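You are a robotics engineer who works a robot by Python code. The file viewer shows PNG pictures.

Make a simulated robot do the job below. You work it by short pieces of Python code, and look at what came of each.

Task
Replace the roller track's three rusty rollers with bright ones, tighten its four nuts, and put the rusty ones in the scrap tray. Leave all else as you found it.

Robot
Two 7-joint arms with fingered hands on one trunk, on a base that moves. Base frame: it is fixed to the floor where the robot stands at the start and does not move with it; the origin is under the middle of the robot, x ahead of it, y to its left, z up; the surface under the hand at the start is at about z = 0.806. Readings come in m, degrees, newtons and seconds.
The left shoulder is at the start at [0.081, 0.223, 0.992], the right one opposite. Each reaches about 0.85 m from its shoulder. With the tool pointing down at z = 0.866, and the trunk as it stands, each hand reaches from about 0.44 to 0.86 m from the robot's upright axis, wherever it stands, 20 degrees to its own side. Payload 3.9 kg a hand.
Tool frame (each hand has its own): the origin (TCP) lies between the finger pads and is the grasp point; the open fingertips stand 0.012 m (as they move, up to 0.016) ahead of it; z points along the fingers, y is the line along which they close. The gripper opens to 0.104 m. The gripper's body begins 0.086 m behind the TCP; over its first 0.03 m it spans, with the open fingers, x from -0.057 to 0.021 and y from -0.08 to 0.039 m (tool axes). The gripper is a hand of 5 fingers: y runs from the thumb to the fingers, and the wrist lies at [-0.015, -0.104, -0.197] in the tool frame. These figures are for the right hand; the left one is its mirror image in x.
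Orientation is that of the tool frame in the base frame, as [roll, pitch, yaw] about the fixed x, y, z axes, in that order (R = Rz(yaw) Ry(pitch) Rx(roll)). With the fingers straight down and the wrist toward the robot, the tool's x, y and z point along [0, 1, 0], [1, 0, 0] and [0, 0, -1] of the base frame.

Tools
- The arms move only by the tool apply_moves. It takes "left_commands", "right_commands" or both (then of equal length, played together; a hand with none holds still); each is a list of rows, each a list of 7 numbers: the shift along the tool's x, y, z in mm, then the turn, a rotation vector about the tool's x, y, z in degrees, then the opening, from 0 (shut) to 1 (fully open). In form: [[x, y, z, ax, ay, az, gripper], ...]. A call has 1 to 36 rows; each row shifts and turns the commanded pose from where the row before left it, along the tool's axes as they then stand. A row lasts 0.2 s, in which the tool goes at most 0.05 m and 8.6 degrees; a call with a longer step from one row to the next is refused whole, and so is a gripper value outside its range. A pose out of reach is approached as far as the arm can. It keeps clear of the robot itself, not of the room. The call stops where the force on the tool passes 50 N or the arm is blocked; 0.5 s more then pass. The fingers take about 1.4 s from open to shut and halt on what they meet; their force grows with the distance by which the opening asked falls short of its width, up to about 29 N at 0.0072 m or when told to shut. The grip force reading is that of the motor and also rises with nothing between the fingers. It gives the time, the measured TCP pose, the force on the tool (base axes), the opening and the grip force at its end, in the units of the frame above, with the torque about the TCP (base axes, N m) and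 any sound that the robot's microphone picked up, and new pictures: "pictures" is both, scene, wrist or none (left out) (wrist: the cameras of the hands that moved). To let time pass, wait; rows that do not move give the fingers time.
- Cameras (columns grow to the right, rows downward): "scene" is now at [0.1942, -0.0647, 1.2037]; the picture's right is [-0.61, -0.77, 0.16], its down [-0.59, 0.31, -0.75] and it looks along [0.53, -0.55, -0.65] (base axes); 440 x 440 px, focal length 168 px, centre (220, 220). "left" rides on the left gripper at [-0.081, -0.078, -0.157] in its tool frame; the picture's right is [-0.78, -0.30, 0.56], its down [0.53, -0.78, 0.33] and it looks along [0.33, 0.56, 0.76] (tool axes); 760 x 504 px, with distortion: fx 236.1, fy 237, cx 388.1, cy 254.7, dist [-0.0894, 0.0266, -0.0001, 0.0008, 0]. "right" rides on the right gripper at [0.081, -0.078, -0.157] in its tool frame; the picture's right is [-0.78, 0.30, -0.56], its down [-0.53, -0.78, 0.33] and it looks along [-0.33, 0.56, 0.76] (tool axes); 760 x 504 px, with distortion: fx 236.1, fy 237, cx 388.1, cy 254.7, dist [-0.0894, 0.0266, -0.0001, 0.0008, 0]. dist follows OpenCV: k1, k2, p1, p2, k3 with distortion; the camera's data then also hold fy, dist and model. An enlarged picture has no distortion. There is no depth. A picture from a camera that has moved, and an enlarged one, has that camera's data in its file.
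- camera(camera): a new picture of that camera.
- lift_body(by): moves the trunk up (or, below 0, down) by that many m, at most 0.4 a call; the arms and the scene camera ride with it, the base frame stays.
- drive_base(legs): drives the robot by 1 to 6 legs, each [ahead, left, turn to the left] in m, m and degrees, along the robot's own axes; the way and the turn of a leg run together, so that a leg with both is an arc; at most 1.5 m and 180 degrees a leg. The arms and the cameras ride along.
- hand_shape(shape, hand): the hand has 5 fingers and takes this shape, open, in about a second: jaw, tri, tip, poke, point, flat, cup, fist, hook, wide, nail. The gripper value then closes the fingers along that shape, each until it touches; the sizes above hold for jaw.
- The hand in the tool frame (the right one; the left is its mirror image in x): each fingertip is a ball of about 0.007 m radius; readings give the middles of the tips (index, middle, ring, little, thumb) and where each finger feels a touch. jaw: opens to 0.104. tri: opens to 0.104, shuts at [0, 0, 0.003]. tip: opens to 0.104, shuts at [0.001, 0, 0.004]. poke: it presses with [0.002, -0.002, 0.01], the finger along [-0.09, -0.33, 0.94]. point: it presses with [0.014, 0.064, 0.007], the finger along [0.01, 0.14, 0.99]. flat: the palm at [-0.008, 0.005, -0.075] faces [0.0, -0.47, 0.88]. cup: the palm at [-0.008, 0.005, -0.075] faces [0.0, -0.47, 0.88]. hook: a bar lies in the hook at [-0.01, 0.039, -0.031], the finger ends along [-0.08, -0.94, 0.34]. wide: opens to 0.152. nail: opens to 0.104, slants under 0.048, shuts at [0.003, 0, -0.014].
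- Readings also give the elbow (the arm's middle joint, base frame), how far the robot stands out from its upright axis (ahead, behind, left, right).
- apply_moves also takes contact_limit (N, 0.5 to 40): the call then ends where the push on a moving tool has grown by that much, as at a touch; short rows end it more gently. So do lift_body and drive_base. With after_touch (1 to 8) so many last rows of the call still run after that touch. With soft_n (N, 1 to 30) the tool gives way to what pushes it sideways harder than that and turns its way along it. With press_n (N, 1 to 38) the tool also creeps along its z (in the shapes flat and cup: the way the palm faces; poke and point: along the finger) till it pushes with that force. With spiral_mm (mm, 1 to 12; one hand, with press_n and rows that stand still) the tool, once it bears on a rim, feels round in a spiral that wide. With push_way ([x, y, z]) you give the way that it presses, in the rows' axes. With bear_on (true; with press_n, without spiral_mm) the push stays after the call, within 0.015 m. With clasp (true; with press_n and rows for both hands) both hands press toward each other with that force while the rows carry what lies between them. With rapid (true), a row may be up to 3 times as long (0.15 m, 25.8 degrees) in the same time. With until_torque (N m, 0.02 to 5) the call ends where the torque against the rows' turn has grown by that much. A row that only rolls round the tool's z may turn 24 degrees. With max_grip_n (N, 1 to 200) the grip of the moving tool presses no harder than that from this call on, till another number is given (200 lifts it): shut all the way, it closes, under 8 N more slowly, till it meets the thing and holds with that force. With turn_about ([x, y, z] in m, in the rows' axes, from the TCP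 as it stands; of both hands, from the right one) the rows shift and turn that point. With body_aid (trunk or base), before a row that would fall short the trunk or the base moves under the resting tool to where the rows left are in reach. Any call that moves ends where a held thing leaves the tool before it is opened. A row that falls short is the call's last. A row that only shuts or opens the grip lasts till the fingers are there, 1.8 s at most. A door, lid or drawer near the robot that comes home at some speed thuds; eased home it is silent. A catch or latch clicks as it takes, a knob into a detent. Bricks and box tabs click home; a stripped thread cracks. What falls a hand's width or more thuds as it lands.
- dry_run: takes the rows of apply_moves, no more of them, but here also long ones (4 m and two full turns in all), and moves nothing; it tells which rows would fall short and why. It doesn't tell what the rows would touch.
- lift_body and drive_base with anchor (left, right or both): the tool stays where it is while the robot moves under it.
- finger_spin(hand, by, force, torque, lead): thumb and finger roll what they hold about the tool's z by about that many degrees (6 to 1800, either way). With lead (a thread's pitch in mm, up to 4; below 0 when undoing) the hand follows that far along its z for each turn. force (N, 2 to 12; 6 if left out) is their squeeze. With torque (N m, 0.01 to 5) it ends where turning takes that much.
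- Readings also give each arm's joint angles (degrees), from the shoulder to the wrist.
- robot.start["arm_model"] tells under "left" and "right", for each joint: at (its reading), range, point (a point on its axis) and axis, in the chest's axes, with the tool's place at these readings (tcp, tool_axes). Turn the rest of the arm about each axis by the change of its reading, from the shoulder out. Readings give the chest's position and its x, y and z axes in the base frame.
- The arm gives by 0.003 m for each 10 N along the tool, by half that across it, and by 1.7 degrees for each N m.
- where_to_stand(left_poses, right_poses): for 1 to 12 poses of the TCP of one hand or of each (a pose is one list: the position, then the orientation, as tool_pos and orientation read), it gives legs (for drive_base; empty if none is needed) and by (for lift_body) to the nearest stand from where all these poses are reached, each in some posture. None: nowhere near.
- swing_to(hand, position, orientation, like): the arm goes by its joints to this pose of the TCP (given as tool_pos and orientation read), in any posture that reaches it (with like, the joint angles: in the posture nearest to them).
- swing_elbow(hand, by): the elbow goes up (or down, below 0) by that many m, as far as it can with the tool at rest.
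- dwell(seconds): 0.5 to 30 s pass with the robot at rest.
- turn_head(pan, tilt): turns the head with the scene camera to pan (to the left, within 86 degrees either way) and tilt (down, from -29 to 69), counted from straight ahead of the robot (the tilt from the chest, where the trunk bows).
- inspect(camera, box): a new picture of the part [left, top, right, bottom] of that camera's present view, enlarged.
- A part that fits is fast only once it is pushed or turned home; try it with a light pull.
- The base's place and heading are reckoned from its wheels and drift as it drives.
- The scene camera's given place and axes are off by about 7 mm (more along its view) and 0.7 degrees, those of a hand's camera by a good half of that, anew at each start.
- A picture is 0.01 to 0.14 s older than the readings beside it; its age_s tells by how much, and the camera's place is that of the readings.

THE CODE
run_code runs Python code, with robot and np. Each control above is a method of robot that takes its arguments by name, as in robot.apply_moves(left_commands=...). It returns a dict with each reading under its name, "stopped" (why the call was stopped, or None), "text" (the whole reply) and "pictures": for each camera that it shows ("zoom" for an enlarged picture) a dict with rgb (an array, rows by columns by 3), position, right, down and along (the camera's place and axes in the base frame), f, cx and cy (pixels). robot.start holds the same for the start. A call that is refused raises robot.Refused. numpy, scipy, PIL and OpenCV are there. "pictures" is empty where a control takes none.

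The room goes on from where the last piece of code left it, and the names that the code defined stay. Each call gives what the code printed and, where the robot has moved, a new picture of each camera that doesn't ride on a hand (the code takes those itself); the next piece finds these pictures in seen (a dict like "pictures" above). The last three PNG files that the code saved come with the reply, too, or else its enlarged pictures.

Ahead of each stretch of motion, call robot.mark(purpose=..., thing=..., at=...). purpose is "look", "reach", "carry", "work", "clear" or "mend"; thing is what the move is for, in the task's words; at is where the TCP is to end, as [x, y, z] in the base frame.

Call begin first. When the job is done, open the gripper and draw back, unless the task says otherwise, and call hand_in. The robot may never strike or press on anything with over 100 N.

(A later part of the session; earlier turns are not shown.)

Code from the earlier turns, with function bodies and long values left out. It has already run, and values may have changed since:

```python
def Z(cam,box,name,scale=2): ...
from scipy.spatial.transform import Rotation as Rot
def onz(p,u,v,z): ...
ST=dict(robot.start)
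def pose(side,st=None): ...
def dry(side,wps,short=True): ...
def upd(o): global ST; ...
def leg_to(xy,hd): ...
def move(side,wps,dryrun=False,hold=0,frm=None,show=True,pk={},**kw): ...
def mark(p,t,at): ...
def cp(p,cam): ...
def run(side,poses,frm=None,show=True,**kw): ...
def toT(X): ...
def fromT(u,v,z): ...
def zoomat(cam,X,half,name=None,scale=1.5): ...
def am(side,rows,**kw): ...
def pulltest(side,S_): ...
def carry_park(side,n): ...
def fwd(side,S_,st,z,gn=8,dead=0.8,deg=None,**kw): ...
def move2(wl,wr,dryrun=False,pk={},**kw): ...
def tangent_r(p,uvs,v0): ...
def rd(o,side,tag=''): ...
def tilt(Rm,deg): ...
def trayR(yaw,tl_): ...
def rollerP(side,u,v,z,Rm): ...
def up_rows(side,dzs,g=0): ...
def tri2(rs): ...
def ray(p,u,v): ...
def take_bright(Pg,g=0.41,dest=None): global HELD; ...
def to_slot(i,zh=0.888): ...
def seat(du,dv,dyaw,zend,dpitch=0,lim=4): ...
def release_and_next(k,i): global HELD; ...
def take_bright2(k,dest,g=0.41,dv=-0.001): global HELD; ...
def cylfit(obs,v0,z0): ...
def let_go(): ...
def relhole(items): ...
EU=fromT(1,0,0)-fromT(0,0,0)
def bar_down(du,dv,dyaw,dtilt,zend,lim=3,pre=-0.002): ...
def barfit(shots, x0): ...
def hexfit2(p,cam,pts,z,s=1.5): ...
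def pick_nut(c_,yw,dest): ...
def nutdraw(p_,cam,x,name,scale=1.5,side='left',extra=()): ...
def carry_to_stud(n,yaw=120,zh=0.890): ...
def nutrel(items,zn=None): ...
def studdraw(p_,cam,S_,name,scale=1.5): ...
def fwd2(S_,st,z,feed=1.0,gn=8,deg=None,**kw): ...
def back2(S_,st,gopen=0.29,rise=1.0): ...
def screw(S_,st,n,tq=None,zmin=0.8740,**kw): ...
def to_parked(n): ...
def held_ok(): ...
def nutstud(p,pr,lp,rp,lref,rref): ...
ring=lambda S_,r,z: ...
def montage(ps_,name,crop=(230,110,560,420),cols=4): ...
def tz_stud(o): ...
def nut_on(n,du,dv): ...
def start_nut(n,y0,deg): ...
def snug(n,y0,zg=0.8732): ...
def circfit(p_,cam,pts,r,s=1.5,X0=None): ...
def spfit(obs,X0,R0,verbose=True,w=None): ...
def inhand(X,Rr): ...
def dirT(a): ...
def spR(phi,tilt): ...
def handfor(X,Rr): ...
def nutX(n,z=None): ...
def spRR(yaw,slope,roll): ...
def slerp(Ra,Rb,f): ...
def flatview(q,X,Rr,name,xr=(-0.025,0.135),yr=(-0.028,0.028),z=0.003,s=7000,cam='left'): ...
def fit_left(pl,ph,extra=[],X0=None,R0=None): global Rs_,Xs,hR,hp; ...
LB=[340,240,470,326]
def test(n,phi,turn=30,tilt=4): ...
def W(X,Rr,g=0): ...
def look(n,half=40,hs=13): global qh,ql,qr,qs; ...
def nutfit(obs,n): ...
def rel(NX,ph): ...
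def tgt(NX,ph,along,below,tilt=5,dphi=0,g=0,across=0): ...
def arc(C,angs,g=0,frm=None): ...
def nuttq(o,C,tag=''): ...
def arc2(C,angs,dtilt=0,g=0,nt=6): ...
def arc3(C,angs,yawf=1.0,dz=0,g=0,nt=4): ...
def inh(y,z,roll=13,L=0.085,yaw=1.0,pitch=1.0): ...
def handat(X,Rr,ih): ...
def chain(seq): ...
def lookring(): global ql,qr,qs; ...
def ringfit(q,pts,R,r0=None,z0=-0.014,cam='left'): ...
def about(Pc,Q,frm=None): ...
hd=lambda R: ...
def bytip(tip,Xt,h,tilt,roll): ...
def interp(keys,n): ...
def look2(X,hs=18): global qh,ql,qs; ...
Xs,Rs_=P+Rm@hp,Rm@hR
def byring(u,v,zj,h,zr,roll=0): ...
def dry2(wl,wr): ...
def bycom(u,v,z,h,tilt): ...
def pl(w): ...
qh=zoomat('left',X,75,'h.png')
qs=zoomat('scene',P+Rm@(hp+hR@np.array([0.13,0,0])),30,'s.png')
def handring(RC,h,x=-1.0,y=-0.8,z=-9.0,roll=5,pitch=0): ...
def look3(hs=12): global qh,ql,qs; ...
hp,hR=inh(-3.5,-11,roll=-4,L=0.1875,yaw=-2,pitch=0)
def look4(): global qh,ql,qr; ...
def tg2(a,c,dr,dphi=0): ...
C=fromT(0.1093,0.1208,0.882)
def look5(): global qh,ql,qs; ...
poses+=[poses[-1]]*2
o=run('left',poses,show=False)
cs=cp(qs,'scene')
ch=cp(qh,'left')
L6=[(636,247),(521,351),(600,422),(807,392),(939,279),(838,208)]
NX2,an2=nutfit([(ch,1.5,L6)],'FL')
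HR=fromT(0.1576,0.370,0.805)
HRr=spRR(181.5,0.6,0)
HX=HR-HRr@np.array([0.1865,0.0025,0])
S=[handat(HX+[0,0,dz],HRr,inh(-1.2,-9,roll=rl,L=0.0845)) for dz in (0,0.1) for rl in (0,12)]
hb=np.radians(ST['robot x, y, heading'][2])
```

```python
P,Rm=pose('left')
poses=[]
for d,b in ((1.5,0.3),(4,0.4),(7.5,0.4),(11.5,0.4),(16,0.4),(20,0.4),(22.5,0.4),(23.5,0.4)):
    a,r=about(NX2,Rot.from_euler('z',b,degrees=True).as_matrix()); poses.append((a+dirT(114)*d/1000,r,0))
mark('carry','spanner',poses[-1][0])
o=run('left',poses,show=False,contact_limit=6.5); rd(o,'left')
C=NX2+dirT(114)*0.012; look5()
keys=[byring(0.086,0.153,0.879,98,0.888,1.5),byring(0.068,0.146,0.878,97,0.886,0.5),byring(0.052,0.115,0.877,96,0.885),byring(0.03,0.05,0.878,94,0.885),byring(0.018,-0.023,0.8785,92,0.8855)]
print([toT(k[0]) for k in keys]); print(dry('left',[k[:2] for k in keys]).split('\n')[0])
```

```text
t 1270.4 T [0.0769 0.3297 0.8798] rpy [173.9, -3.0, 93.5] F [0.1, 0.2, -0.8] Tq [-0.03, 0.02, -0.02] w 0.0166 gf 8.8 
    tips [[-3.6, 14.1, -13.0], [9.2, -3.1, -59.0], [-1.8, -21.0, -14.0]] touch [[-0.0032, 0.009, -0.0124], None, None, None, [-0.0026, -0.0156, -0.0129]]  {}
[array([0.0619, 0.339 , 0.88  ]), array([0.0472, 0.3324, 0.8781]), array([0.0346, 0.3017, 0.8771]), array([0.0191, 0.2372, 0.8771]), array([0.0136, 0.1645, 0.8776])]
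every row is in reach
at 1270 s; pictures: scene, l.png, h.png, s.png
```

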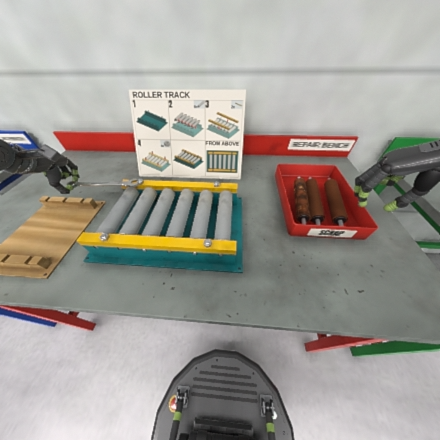

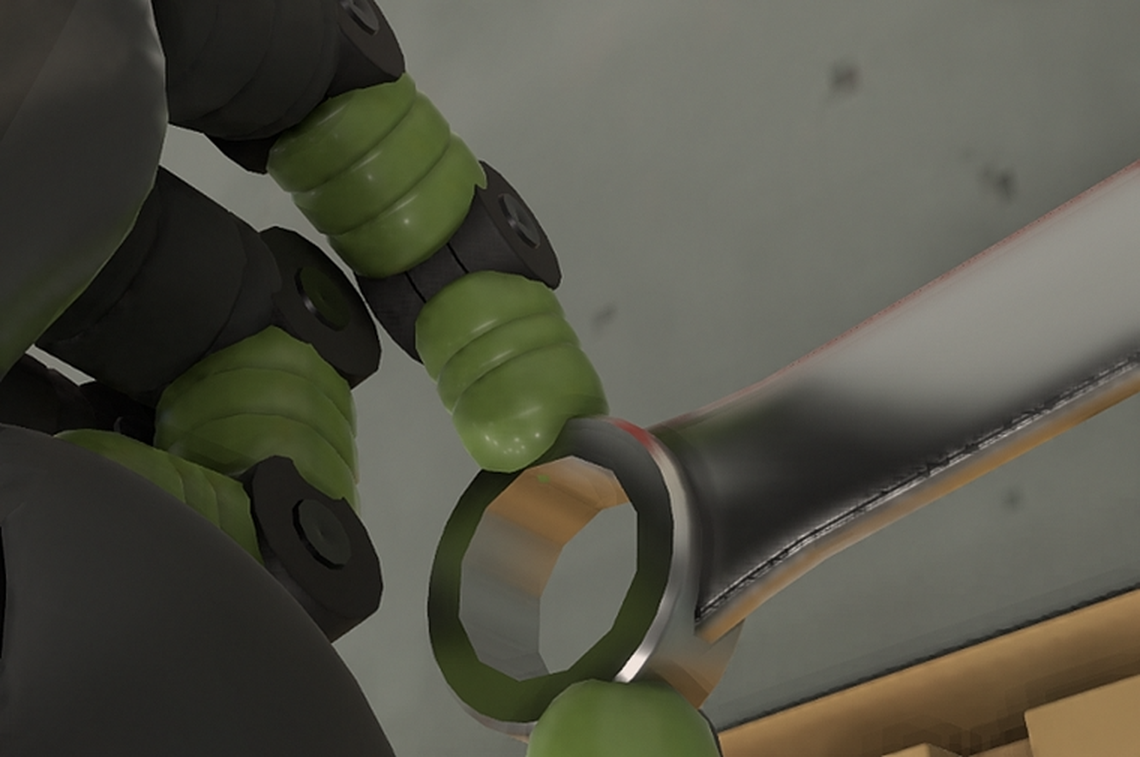

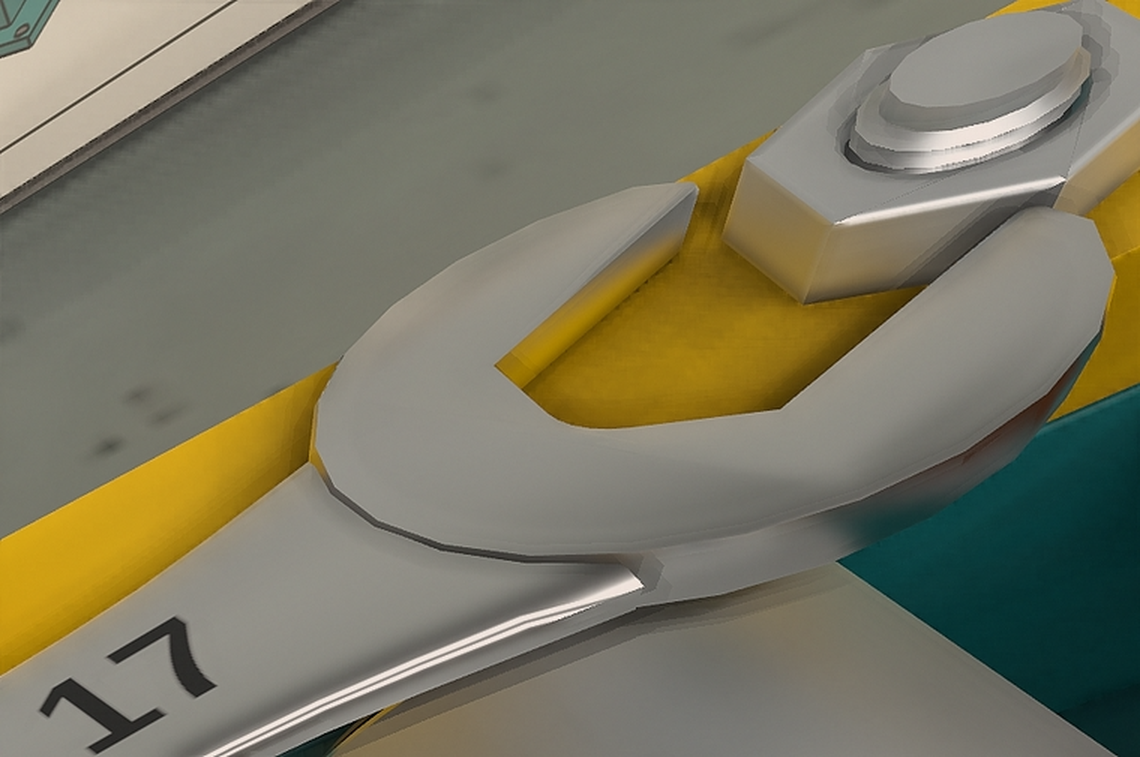

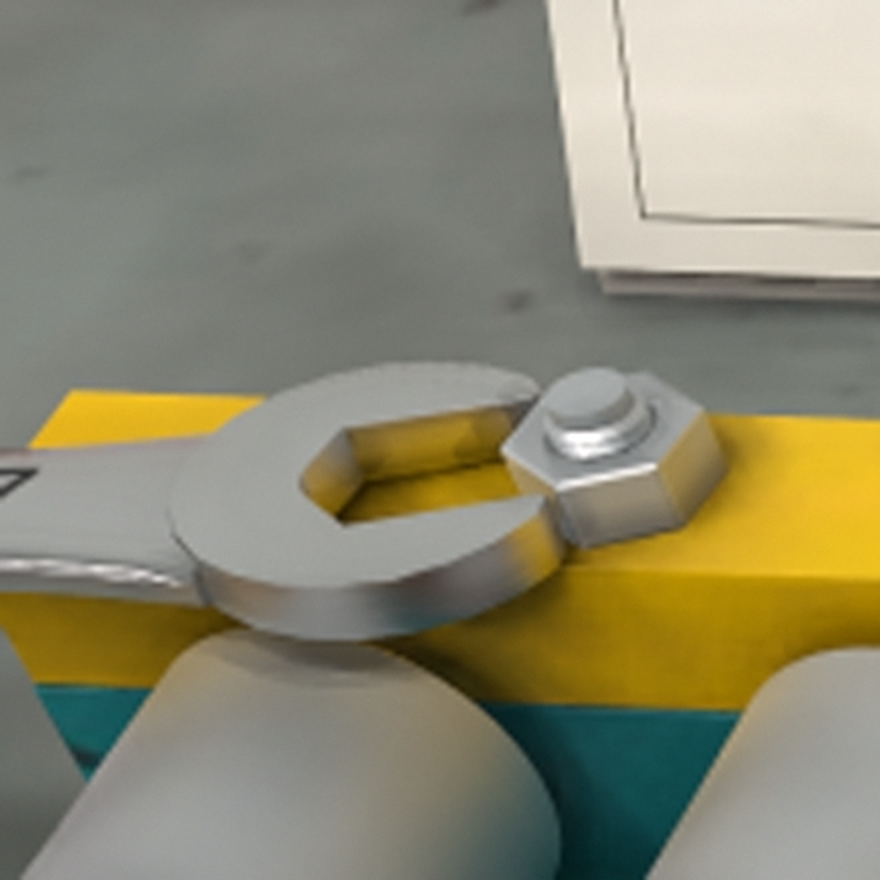

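```python
k0=byring(0.098,0.1515,0.881,98.3,0.888,2.5)
mark('carry','spanner',keys[-1][0])
o=move('left',[k0]+keys,show=False,pk=dict(step=0.014,astep=3,blend=0.012)); rd(o,'left')
P,Rm=pose('left'); X=P+Rm@hp
ql=Z('left',[320,235,450,321],'l.png',1.5); qh=Z('left',[570,75,750,194],'h.png',1.5); qs=zoomat('scene',(2*X+P)/3,36,'s.png')
```

```text
t 1274.9 T [0.0116 0.1649 0.8791] rpy [170.6, -3.0, 87.1] F [-0.4, 0.2, -0.2] Tq [0.01, 0.0, 0.01] w 0.0175 gf 9.1 
    tips [[-3.0, 13.4, -13.3], [9.2, -3.1, -59.0], [-2.2, -21.6, -15.2]] touch [[-0.0025, 0.0096, -0.0125], None, None, None, [-0.0033, -0.0163, -0.0124]]  {}
at 1275 s; pictures: scene, l.png, h.png, s.png
```

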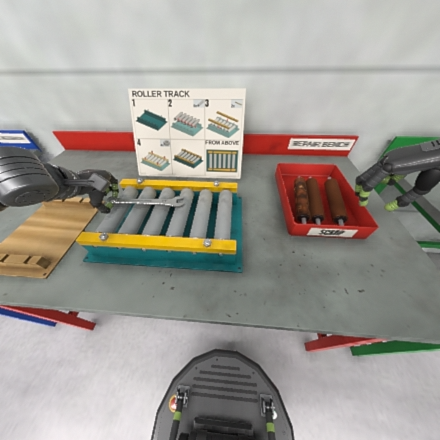

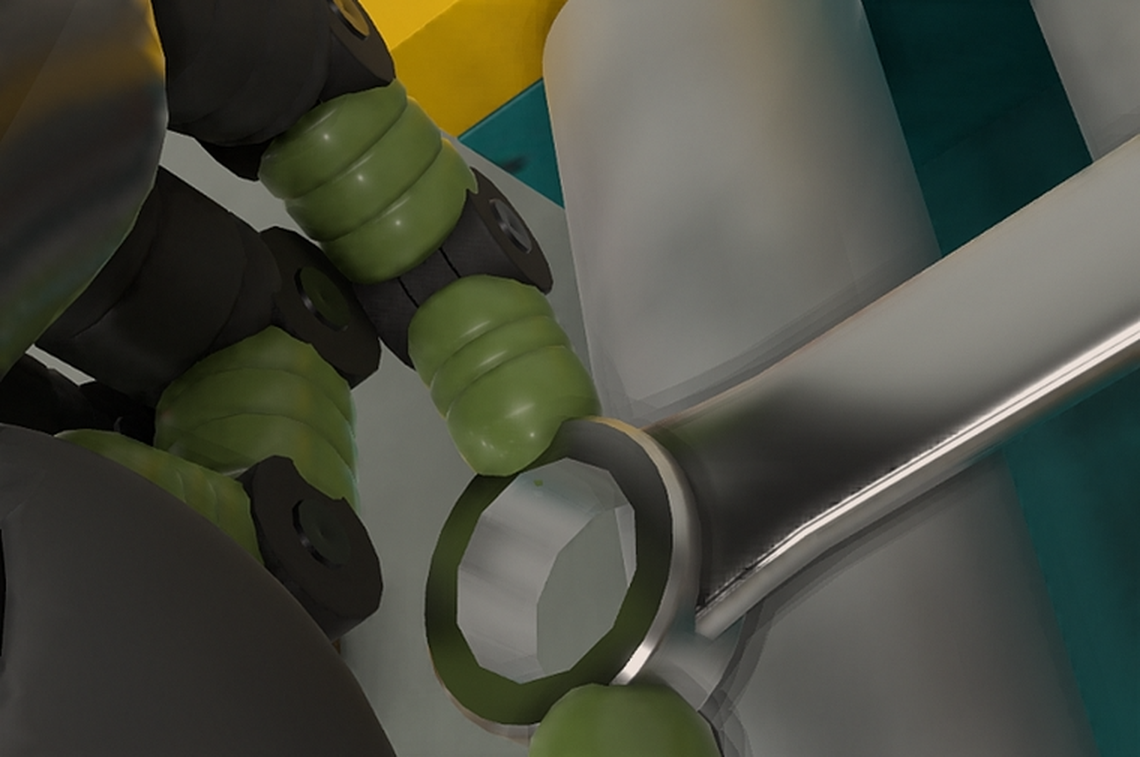

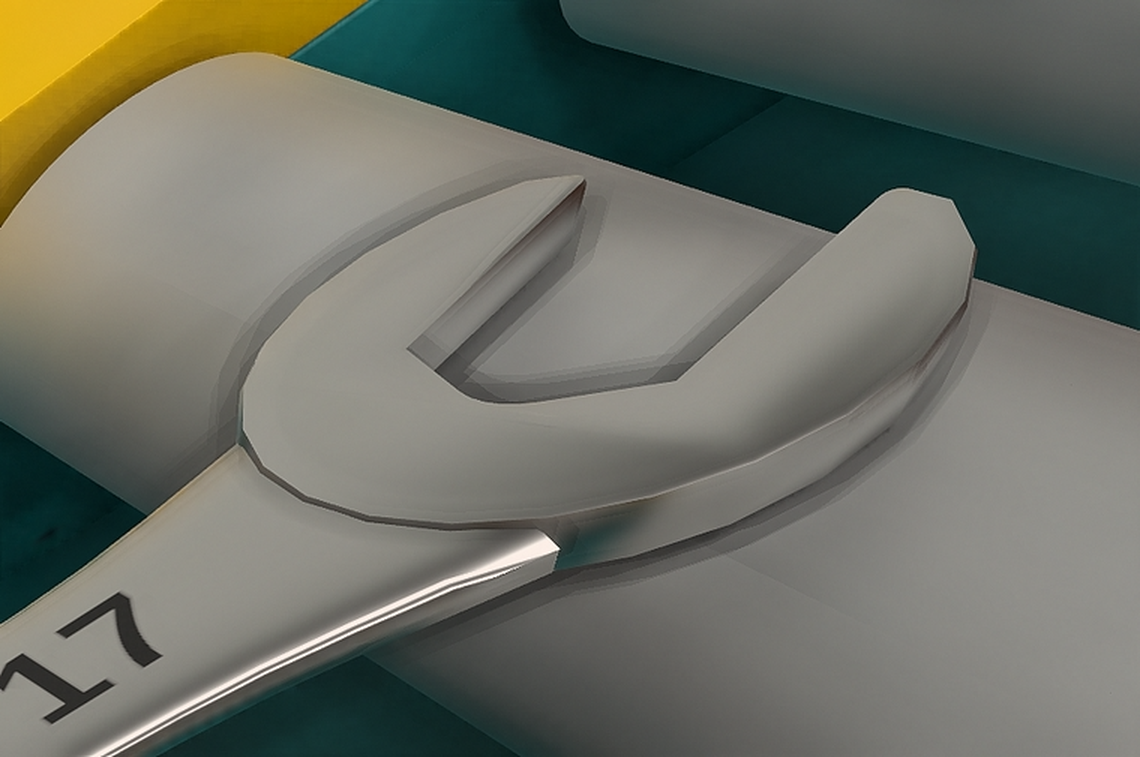

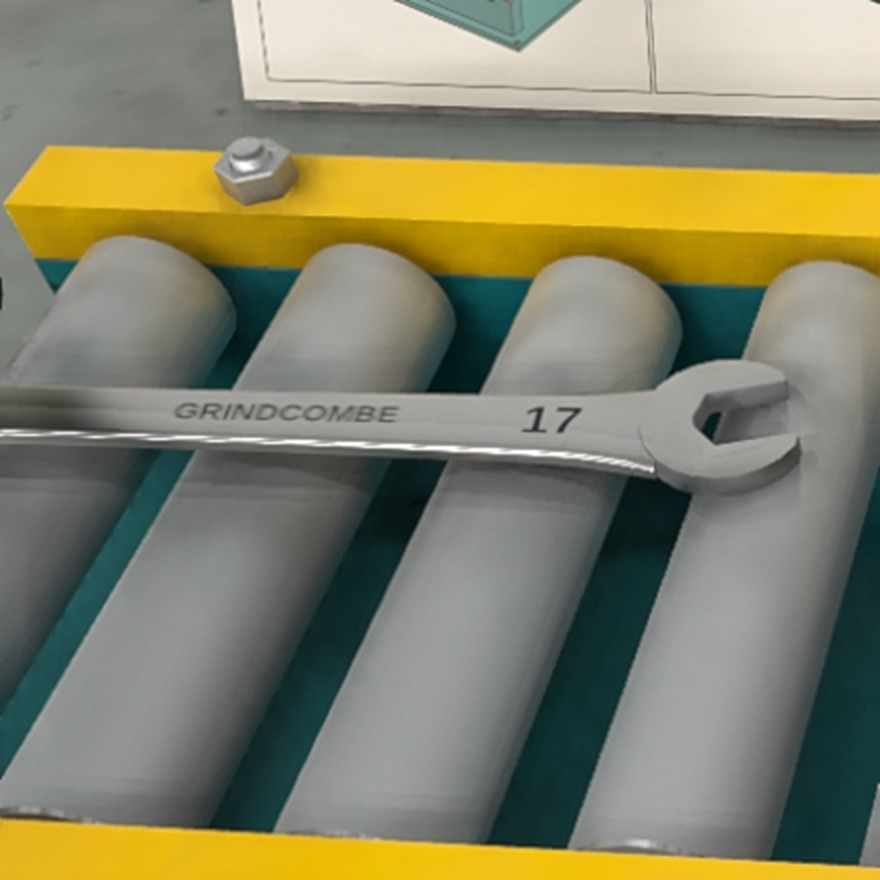

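```python
P,Rm=pose('left')
mark('carry','spanner',P-[0,0,0.006])
o=am('left',up_rows('left',[-2.2,-1.8,-1.2,-0.8]),contact_limit=2); rd(o,'left','down')
mark('clear','spanner',pose('left')[0])
o=am('left',[[0,0,0,0,0,0,0.33]]); rd(o,'left','open')
P,Rm=pose('left'); X=P+Rm@hp
ql=Z('left',[320,235,450,321],'l.png',1.5); qh=Z('left',[570,75,750,194],'h.png',1.5); qs=zoomat('scene',(X+P)/2,46,'s.png')
```

```text
down t 1276.0 T [0.0117 0.1633 0.8723] rpy [170.6, -3.1, 87.0] F [-0.4, 0.8, -0.8] Tq [-0.01, -0.01, 0.01] w 0.0175 gf 8.9 
    tips [[-3.0, 13.4, -13.3], [9.2, -3.1, -59.0], [-2.2, -21.6, -15.2]] touch [[-0.0032, 0.0091, -0.0123], None, None, None, [-0.0023, -0.0158, -0.0142]]  {}
open t 1277.5 T [0.0117 0.1632 0.8727] rpy [170.5, -3.1, 87.1] F [0.06, -0.15, -0.15] Tq [0.01, -0.01, 0.02] w 0.0345 gf 0.1 
    tips [[-2.7, 25.2, -12.9], [8.8, -4.0, -48.6], [-2.6, -26.3, -15.9]] touch None  {}
at 1278 s; pictures: scene, l.png, h.png, s.png
```

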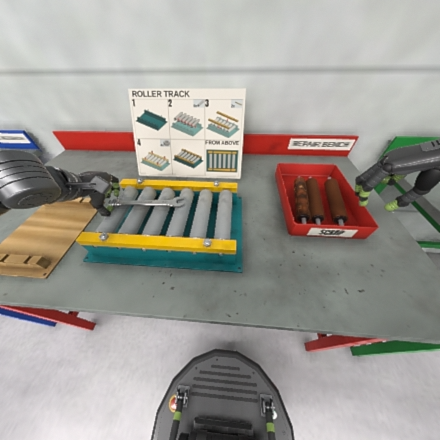

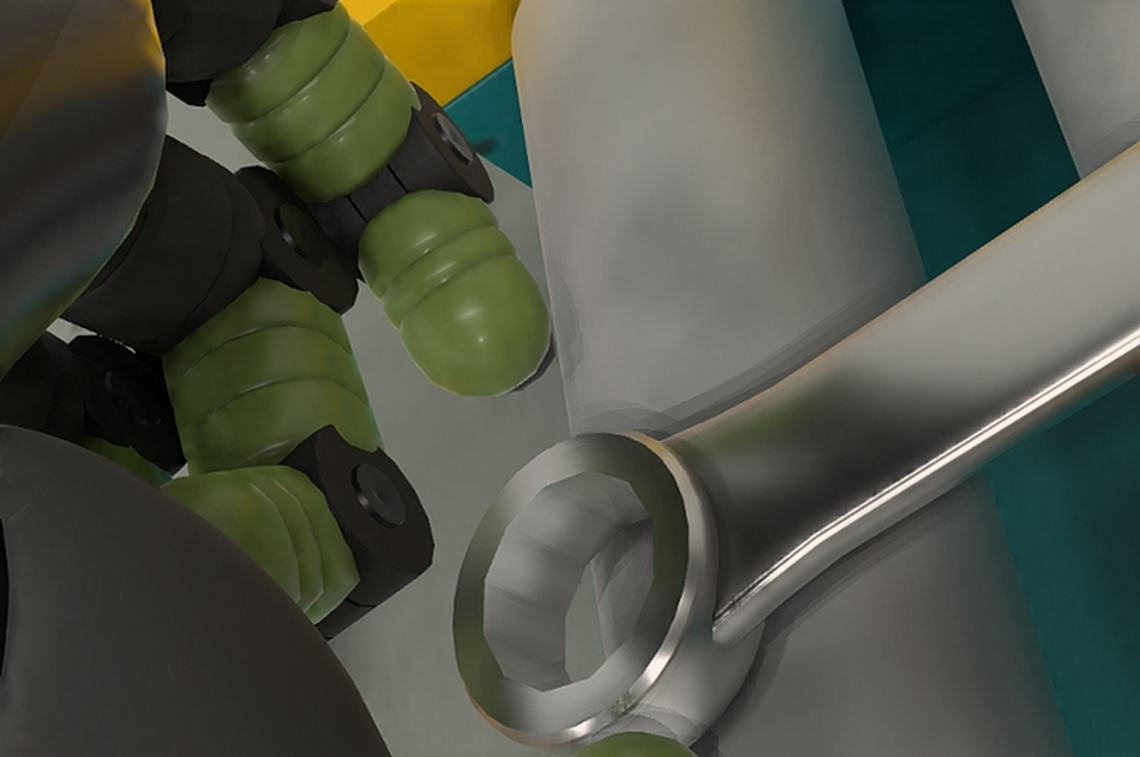

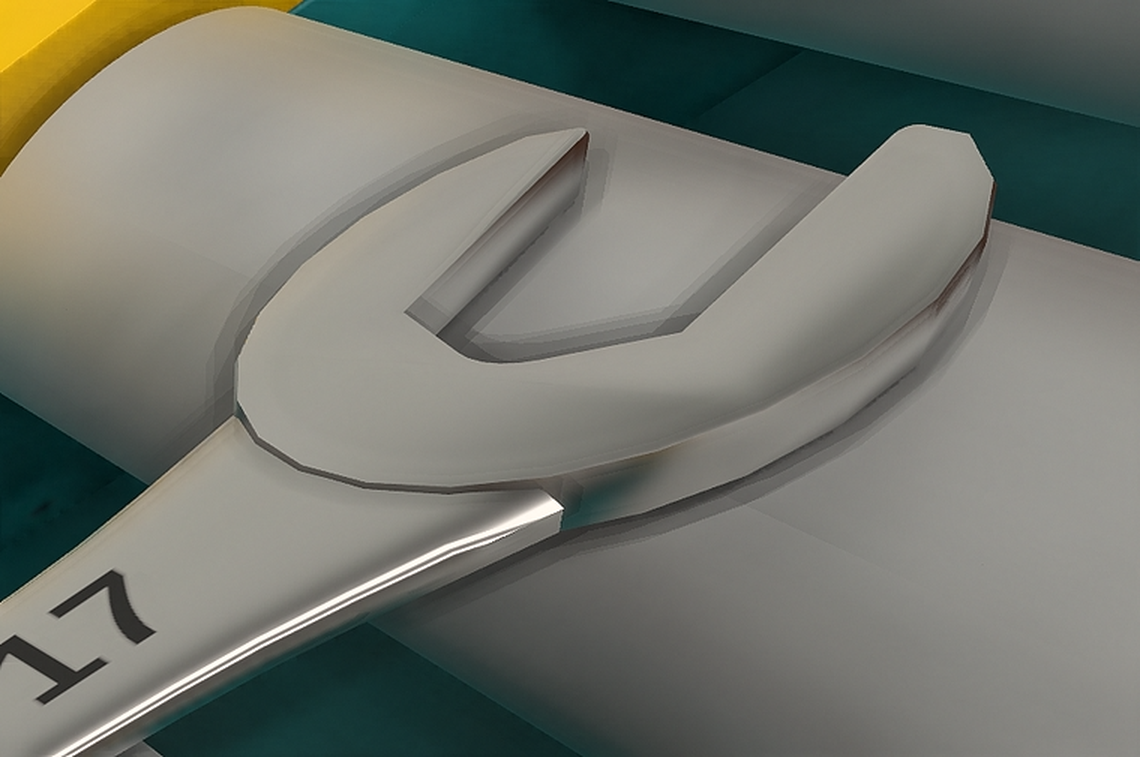

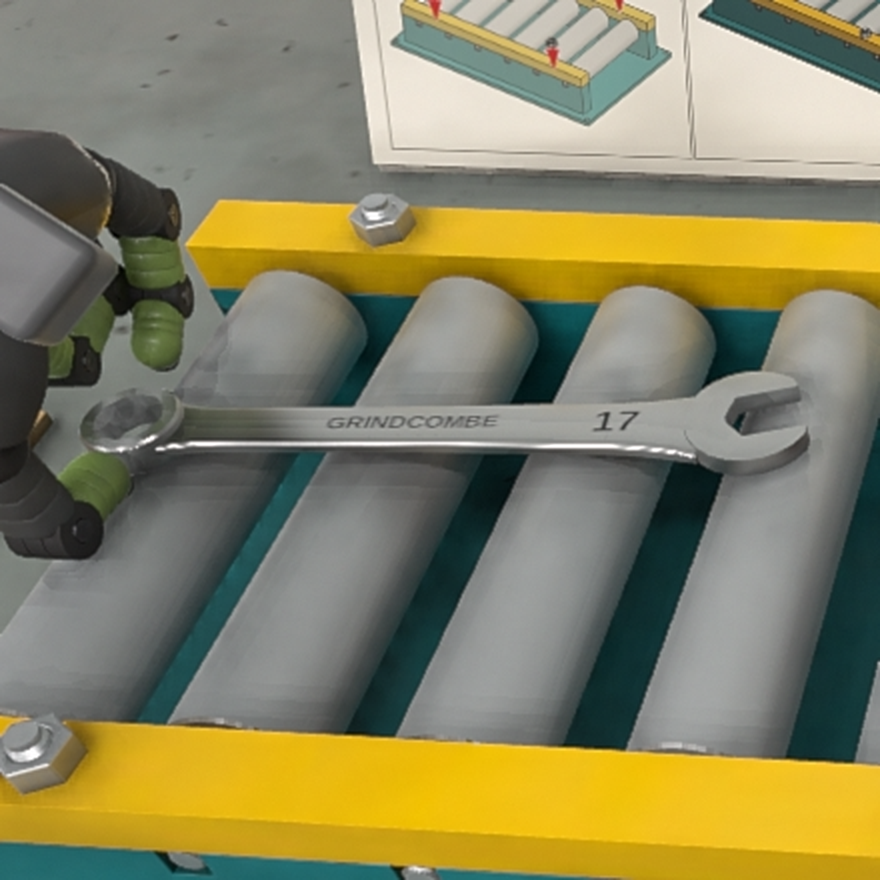

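```python
cs=cp(qs,'scene')
fit_left({'ring':(569,580)},{'tipA':(586,131),'inA':(405,311),'inB':(682,331),'tipB':(911,125),'7cor':(116,570),'7bot':(156,631),'1top':(16,636)},
 extra=[(cs,2,k,v) for k,v in {'tipA':(797,386),'inA':(737,398),'inB':(743,437),'tipB':(803,425),'7cor':(639,412),'ring':(129,413)}.items()])
print(hd(Rs_),toT(Xs+Rs_@np.array([0.085,0.0025,0])),Rs_[2])
XL=Xs.copy(); XL[2]=0.8781; RL=spRR(hd(Rs_),0.65,0)
G=handat(XL,RL,inh(-1.2,-12,roll=0,L=0.0845)); print('grip',toT(G[0]))
sc=cp(seen['scene'],'scene'); print('left foot',[toT(onz(sc,95,326,z)) for z in (0,0.05,0.15)],'right foot',[toT(onz(sc,306,345,z)) for z in (0,0.05,0.15)])
B0=np.r_[ST['robot x, y, heading'][:2],0]; H0=ST['robot x, y, heading'][2]; TAdeg=np.degrees(np.arctan2(EU[1],EU[0])); print('rel heading',H0-TAdeg)
def as_from(w,u0,v0,hrel):
    B1=fromT(u0,v0,0); Q=Rot.from_euler('z',H0-(TAdeg+hrel),degrees=True).as_matrix()
    return (B0+Q@(w[0]-B1),Q@w[1])
for st in [(-0.49,0.27,-30),(-0.49,0.2,-20),(-0.49,0.2,-10),(-0.47,0.15,-10),(-0.47,0.15,-20),(-0.45,0.1,-10),(-0.49,0.25,0),(-0.45,0.2,0)]:
    res=[]
    for rl in (0,10):
        ih=inh(-1.2,-9,roll=rl,L=0.0845)
        seq=[G,(G[0]+[0,0,0.04],G[1])]+[as_from(w,*st) for w in (handat(fromT(0.25,0.32,0.87),spRR(150,2,0),ih),handat(HX+[0,0,0.03],HRr,ih),handat(HX,HRr,ih))]
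        res.append(dry('left',seq).split('\n')[0][:110])
    print(st,res)
```

```text
res mm [-1.49 -0.68  0.17 -0.45 -0.18 -0.34  0.06 -0.56  0.29 -0.25 -0.28 -0.62 -1.38  0.07 -1.11  0.02  0.46  0.84 -0.19  0.68  0.02  0.58  0.9   1.06
  0.67  0.68 -0.55  1.77]
JC [ 0.0246 -0.0257  0.8763] in hand [-188.8345   -0.7748  -14.1873] roll -10.7 axis [0.999 0.003 0.042] shank mid at grip [ 0.0259 -2.7235 -6.797 ]
94.29200295305311 [0.0157 0.0589 0.8775] [0.0135 0.0216 0.9997]
grip [0.017  0.0584 0.8671]
left foot [array([-0.1962,  0.6332,  0.    ]), array([-0.2012,  0.5996,  0.05  ]), array([-0.2113,  0.5326,  0.15  ])] right foot [array([-0.1923, -0.6383,  0.    ]), array([-0.1975, -0.6191,  0.05  ]), array([-0.208 , -0.5807,  0.15  ])]
rel heading -0.16314291282448146
(-0.49, 0.27, -30) ['every row is in reach', 'every row is in reach']
(-0.49, 0.2, -20) ['every row is in reach', 'every row is in reach']
(-0.49, 0.2, -10) ['left hand would fall short: row 4, 5 (row 4: the arm is stretched; short by 0.006 m and 2.0 degrees; the last ', 'every row is in reach']
(-0.47, 0.15, -10) ['every row is in reach', 'every row is in reach']
(-0.47, 0.15, -20) ['every row is in reach', 'every row is in reach']
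(-0.45, 0.1, -10) ['every row is in reach', 'every row is in reach']
(-0.49, 0.25, 0) ['left hand would fall short: row 4, 5 (row 4: the arm is stretched; short by 0.046 m and 15.0 degrees; no clear', 'left hand would fall short: row 4, 5 (row 4: the arm is stretched; short by 0.045 m and 15.0 degrees; no clear']
(-0.45, 0.2, 0) ['left hand would fall short: row 4, 5 (row 4: the arm is stretched; short by 0.006 m and 2.0 degrees; the last ', 'every row is in reach']
at 1278 s; pictures: scene
```

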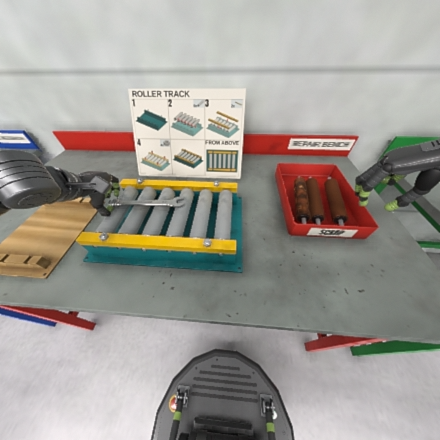

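```python
P,Rm=pose('left')
mark('reach','spanner',G[0])
wps=[(P+[0,0,0.009]-RL[:,0]*0.008+dirT(4)*(-0.001),Rm,0.33),(G[0]+[0,0,0.014]+RL[:,0]*0.008,G[1],0.27),(G[0],G[1],0.27)]
o=move('left',wps,show=False,pk=dict(step=0.018,astep=3,blend=0.012)); rd(o,'left'); print(toT(G[0]))
hp,hR=inhand(XL,RL)
P,Rm=pose('left')
ql=Z('left',LB,'l.png',1.5); qh=zoomat('left',XL,75,'h.png'); qs=zoomat('scene',(XL+P)/2,30,'s.png')
```

```text
t 1279.9 T [0.0171 0.0578 0.8669] rpy [-180.0, 0.4, 87.5] F [-0.1, 0.2, 0.5] Tq [0.0, -0.01, 0.05] w 0.0288 gf 0.1 
    tips [[-2.3, 22.0, -13.9], [9.2, -4.8, -47.0], [-1.4, -23.5, -14.5]] touch None  {}
[0.017  0.0584 0.8671]
at 1280 s; pictures: scene, l.png, h.png, s.png
```

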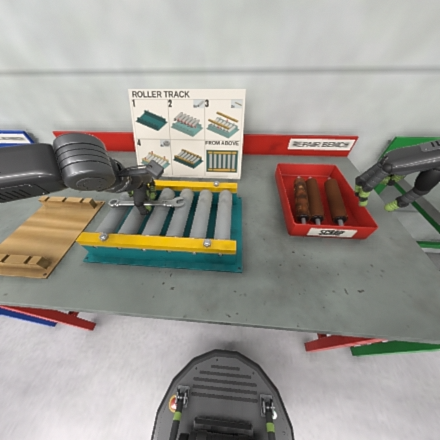

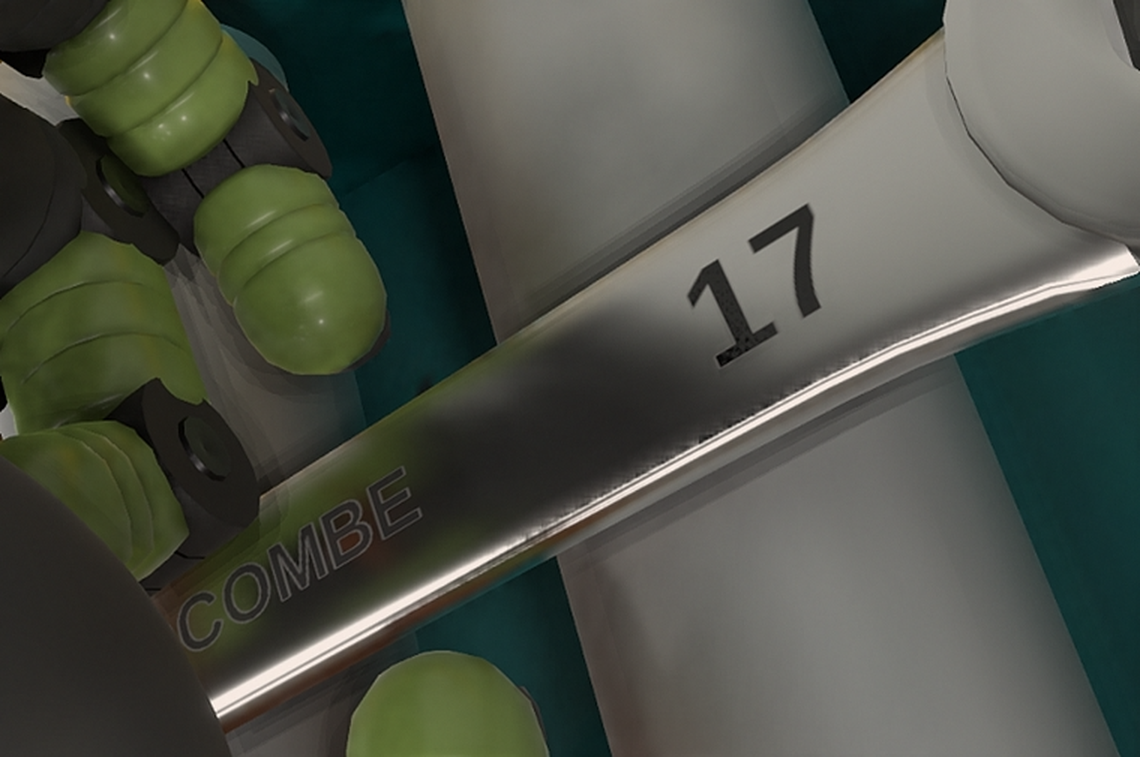

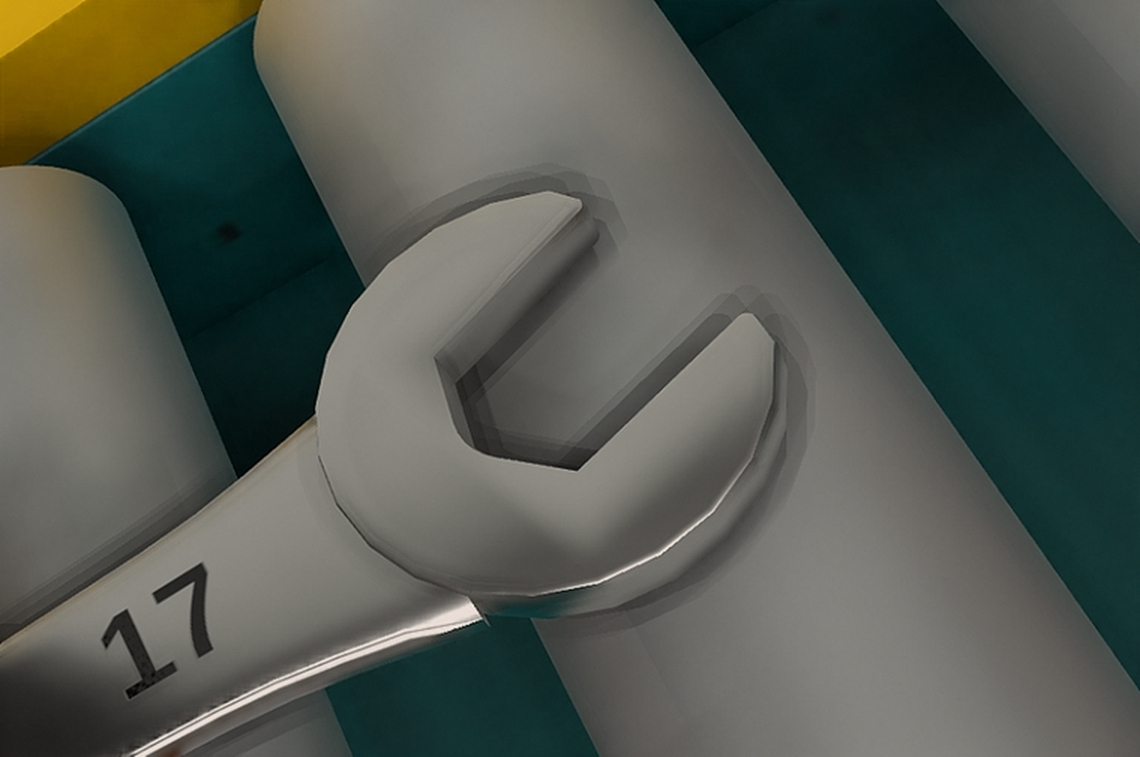

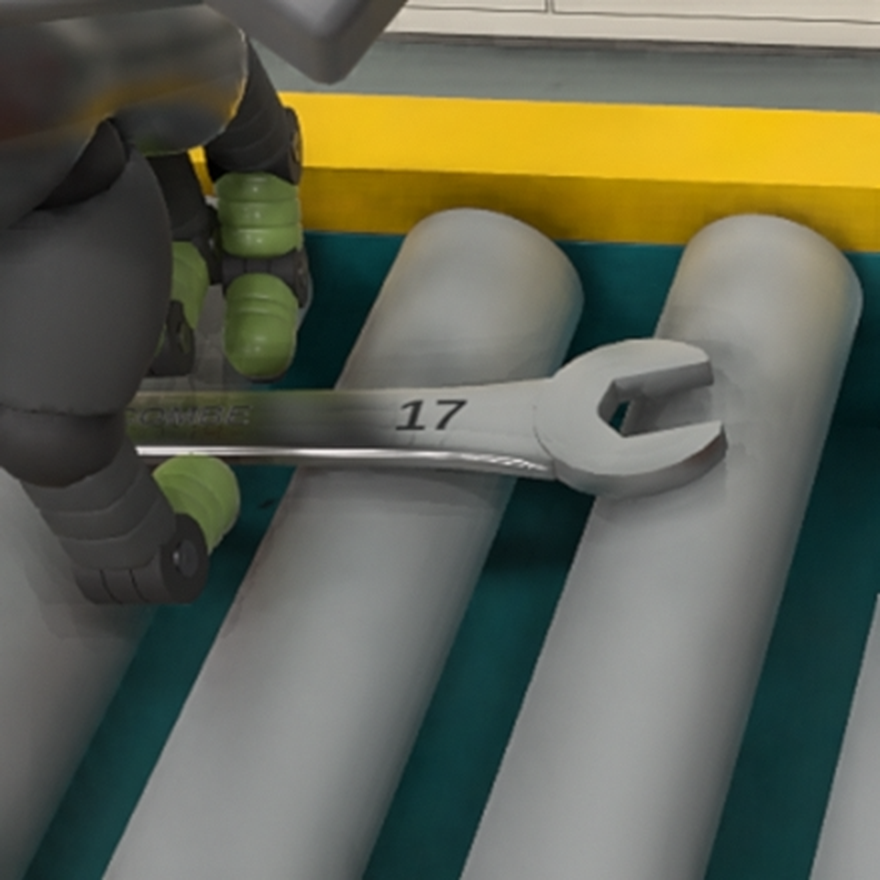

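```python
mark('reach','spanner',pose('left')[0])
o=am('left',[[0,0,0,0,0,0,0]],max_grip_n=7); rd(o,'left','shut')
P,Rm=pose('left')
poses=[(P,Rm,0)]*2+[(P+[0,0,z/1000],Rm@Rot.from_euler('x',r,degrees=True).as_matrix(),0) for z,r in ((1,0),(3.5,0),(8,1.5),(15,4),(23,7),(31,10),(37,12),(40,13))]
poses+=[poses[-1]]*2
mark('carry','spanner',poses[-1][0])
o=run('left',poses,show=False,max_grip_n=11); rd(o,'left','lift')
P,Rm=pose('left'); X=P+Rm@hp
ql=Z('left',LB,'l.png',1.5); qh=zoomat('left',X,75,'h.png'); qs=zoomat('scene',P,48,'s.png')
```

```text
shut t 1281.6 T [0.0167 0.0572 0.8674] rpy [-180.0, 0.4, 87.5] F [-0.2, 0.09, 0.38] Tq [0.0, -0.02, 0.02] w 0.011 gf 6.8 
    tips [[-2.8, 11.8, -12.6], [8.3, -3.2, -53.4], [-1.9, -15.8, -14.5]] touch [[-0.0031, 0.0073, -0.0131], None, None, None, [-0.0026, -0.0105, -0.0137]]  {}
lift t 1284.2 T [0.017  0.0588 0.9072] rpy [-166.7, 0.3, 87.5] F [-0.02, -0.36, -1.23] Tq [-0.01, 0.0, 0.01] w 0.0096 gf 10.9 
    tips [[-4.0, 10.2, -15.0], [7.5, -2.0, -58.7], [-3.0, -14.6, -14.0]] touch [[-0.0048, 0.0053, -0.0123], None, None, None, [-0.0012, -0.0106, -0.0074]]  {}
at 1284 s; pictures: scene, l.png, h.png, s.png
```

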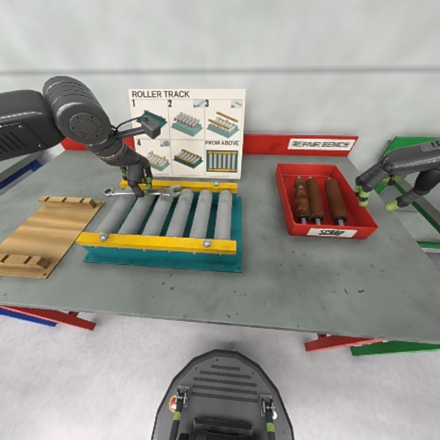

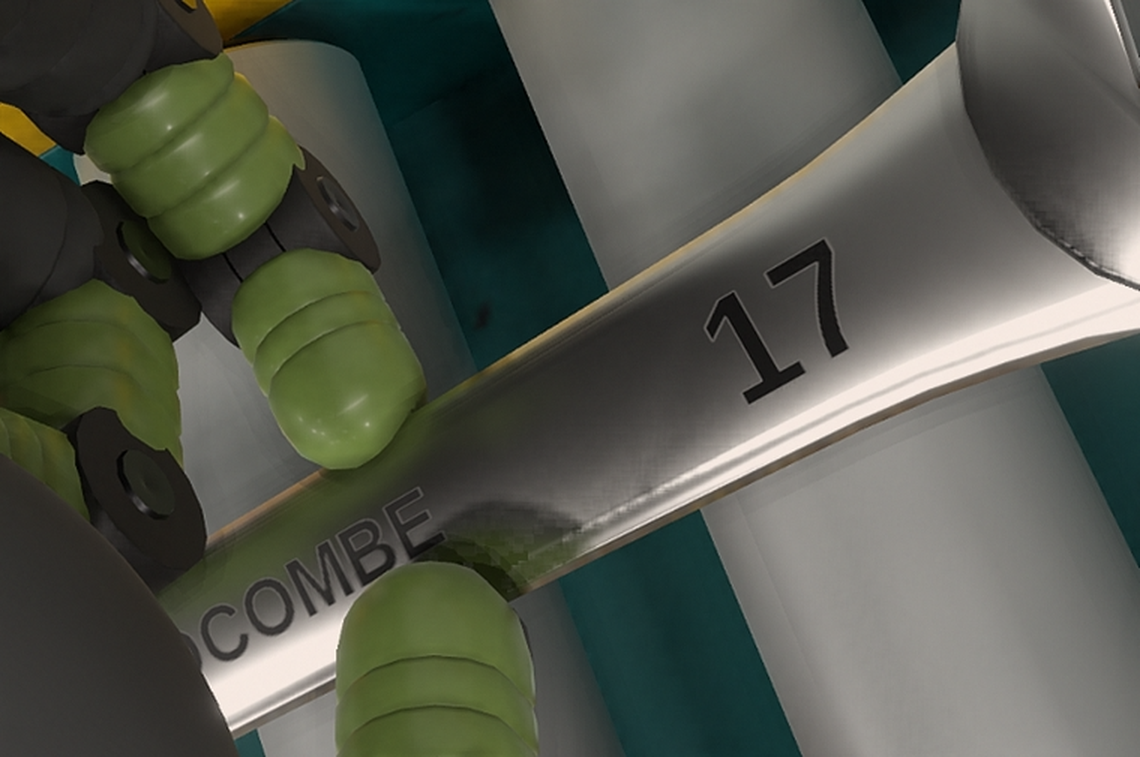

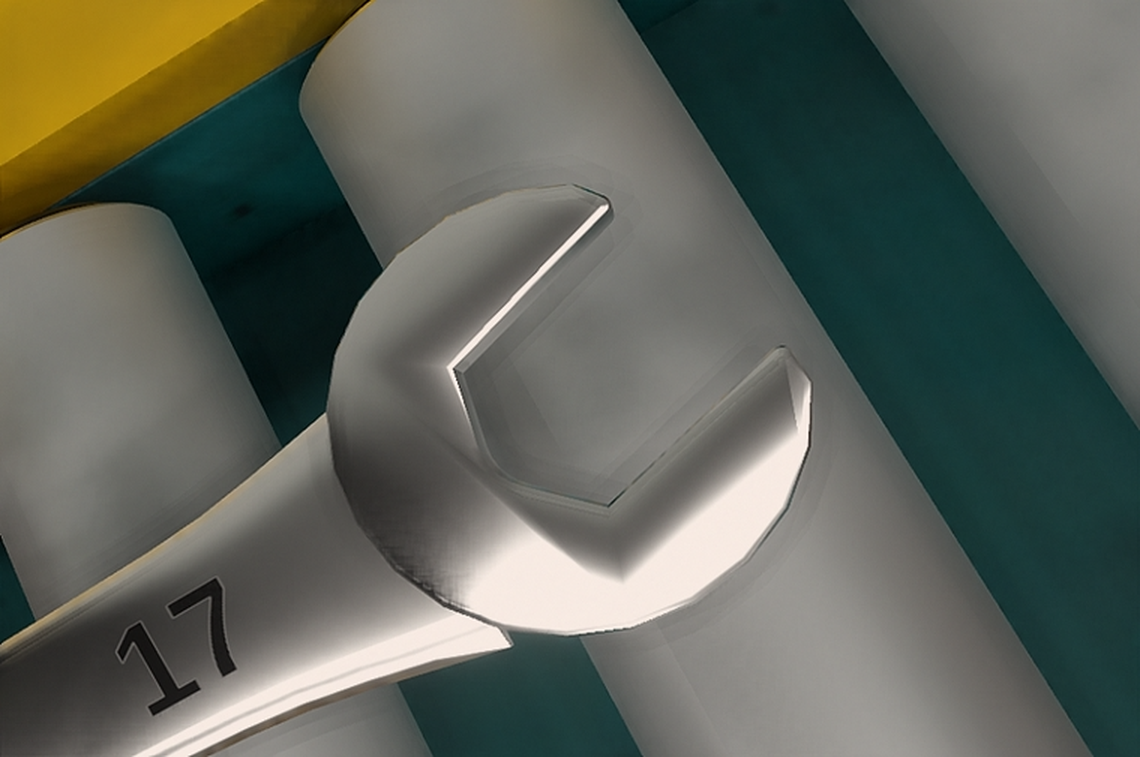

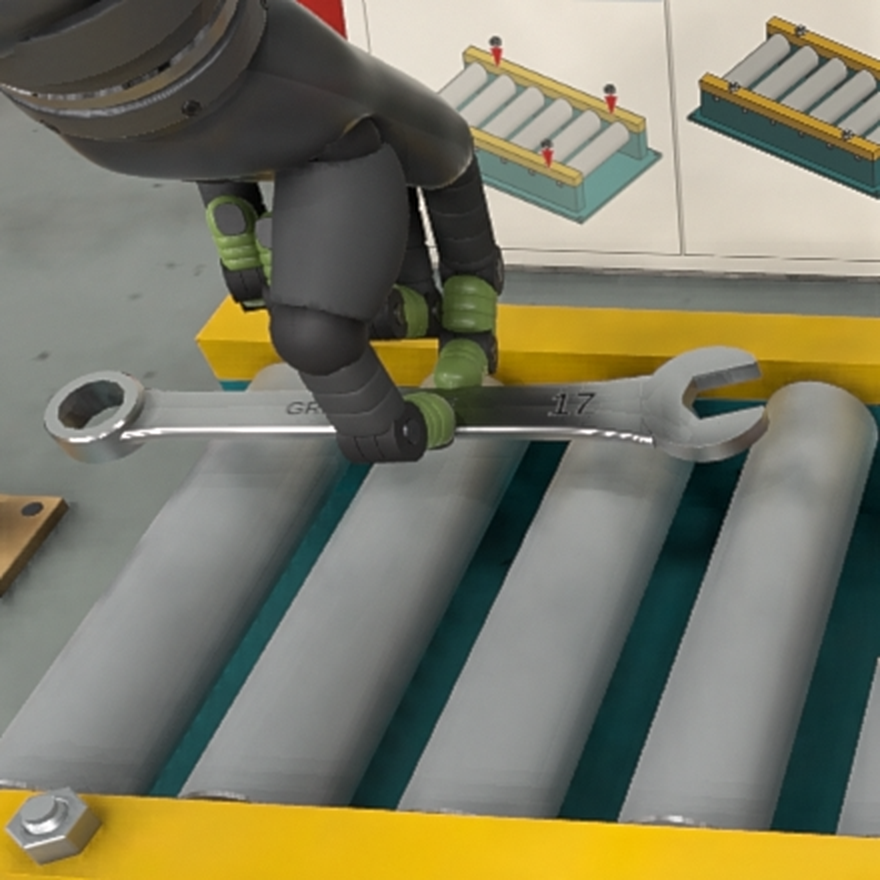

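```python
cs=cp(qs,'scene')
hp,hR=inh(-2,-8,roll=18,L=0.0845)
fit_left({'7cor':(827,238),'7bot':(850,348),'1top':(734,290),'Etop':(421,486),'Ebot':(447,539)},{'tipA':(608,205),'inA':(449,369),'inB':(609,506),'tipB':(782,347)},
 extra=[(cs,2,k,v) for k,v in {'tipA':(757,360),'inA':(690,374),'inB':(703,420),'tipB':(764,407),'7cor':(595,394),'ring':(93,403)}.items()])
print(hd(Rs_),Rs_[2])
B1=fromT(-0.485,0.21,0); leg=leg_to(B1[:2],TAdeg-22); print(leg)
P,Rm=pose('left'); Pend=B1+Rot.from_euler('z',TAdeg-22-H0,degrees=True).apply(P-B0); print(toT(Pend))
mark('carry','spanner',Pend)
o=upd(robot.drive_base(legs=[leg])); rd(o,'left'); print(o['robot x, y, heading'],toT(np.r_[o['robot x, y, heading'][:2],0]),toT(pose('right')[0]))
P,Rm=pose('left'); X=P+Rm@hp
ql=Z('left',LB,'l.png',1.5); qh=zoomat('left',X,75,'h.png'); qs=zoomat('scene',P,48,'s.png')
```

```text
res mm [ 0.19 -0.38 -0.58  0.   -0.32 -0.05 -0.18 -0.77 -0.16 -0.75  0.53 -0.49  0.58 -0.36  0.29 -0.15  0.65  0.19 -0.71  0.1   0.53  0.34 -1.25  0.32
 -0.5   0.29  0.37 -0.4  -0.82  0.75]
JC [ 0.0248 -0.0259  0.9196] in hand [-85.1425  -2.7428 -11.6303] roll 24.4 axis [0.998 0.056 0.012] shank mid at grip [ 0.1157 -0.2066 -9.543 ]
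92.25217084970758 [-0.0303 -0.1924  0.9809]
[-0.04037991502277162, 0.39323459409634964, -21.836857087175517]
[0.1035 0.2328 0.9072]
 t 1287.1 T [0.1032 0.2251 0.906 ] rpy [-166.5, 0.2, 65.7] F [-0.7, -0.5, -1.2] Tq [0.02, -0.06, -0.05] w 0.0089 gf 11.4 
    tips [[-4.2, 11.1, -13.0], [7.5, -2.0, -58.7], [-2.1, -15.0, -13.7]] touch [[-0.004, 0.0068, -0.0119], None, None, None, [-0.0023, -0.0109, -0.0066]]  {}
[0.0309, -0.3017, -29.4] [-0.4822  0.2041  0.    ] [-0.1449 -0.2577  0.9552]
at 1287 s; pictures: scene, l.png, h.png, s.png
```

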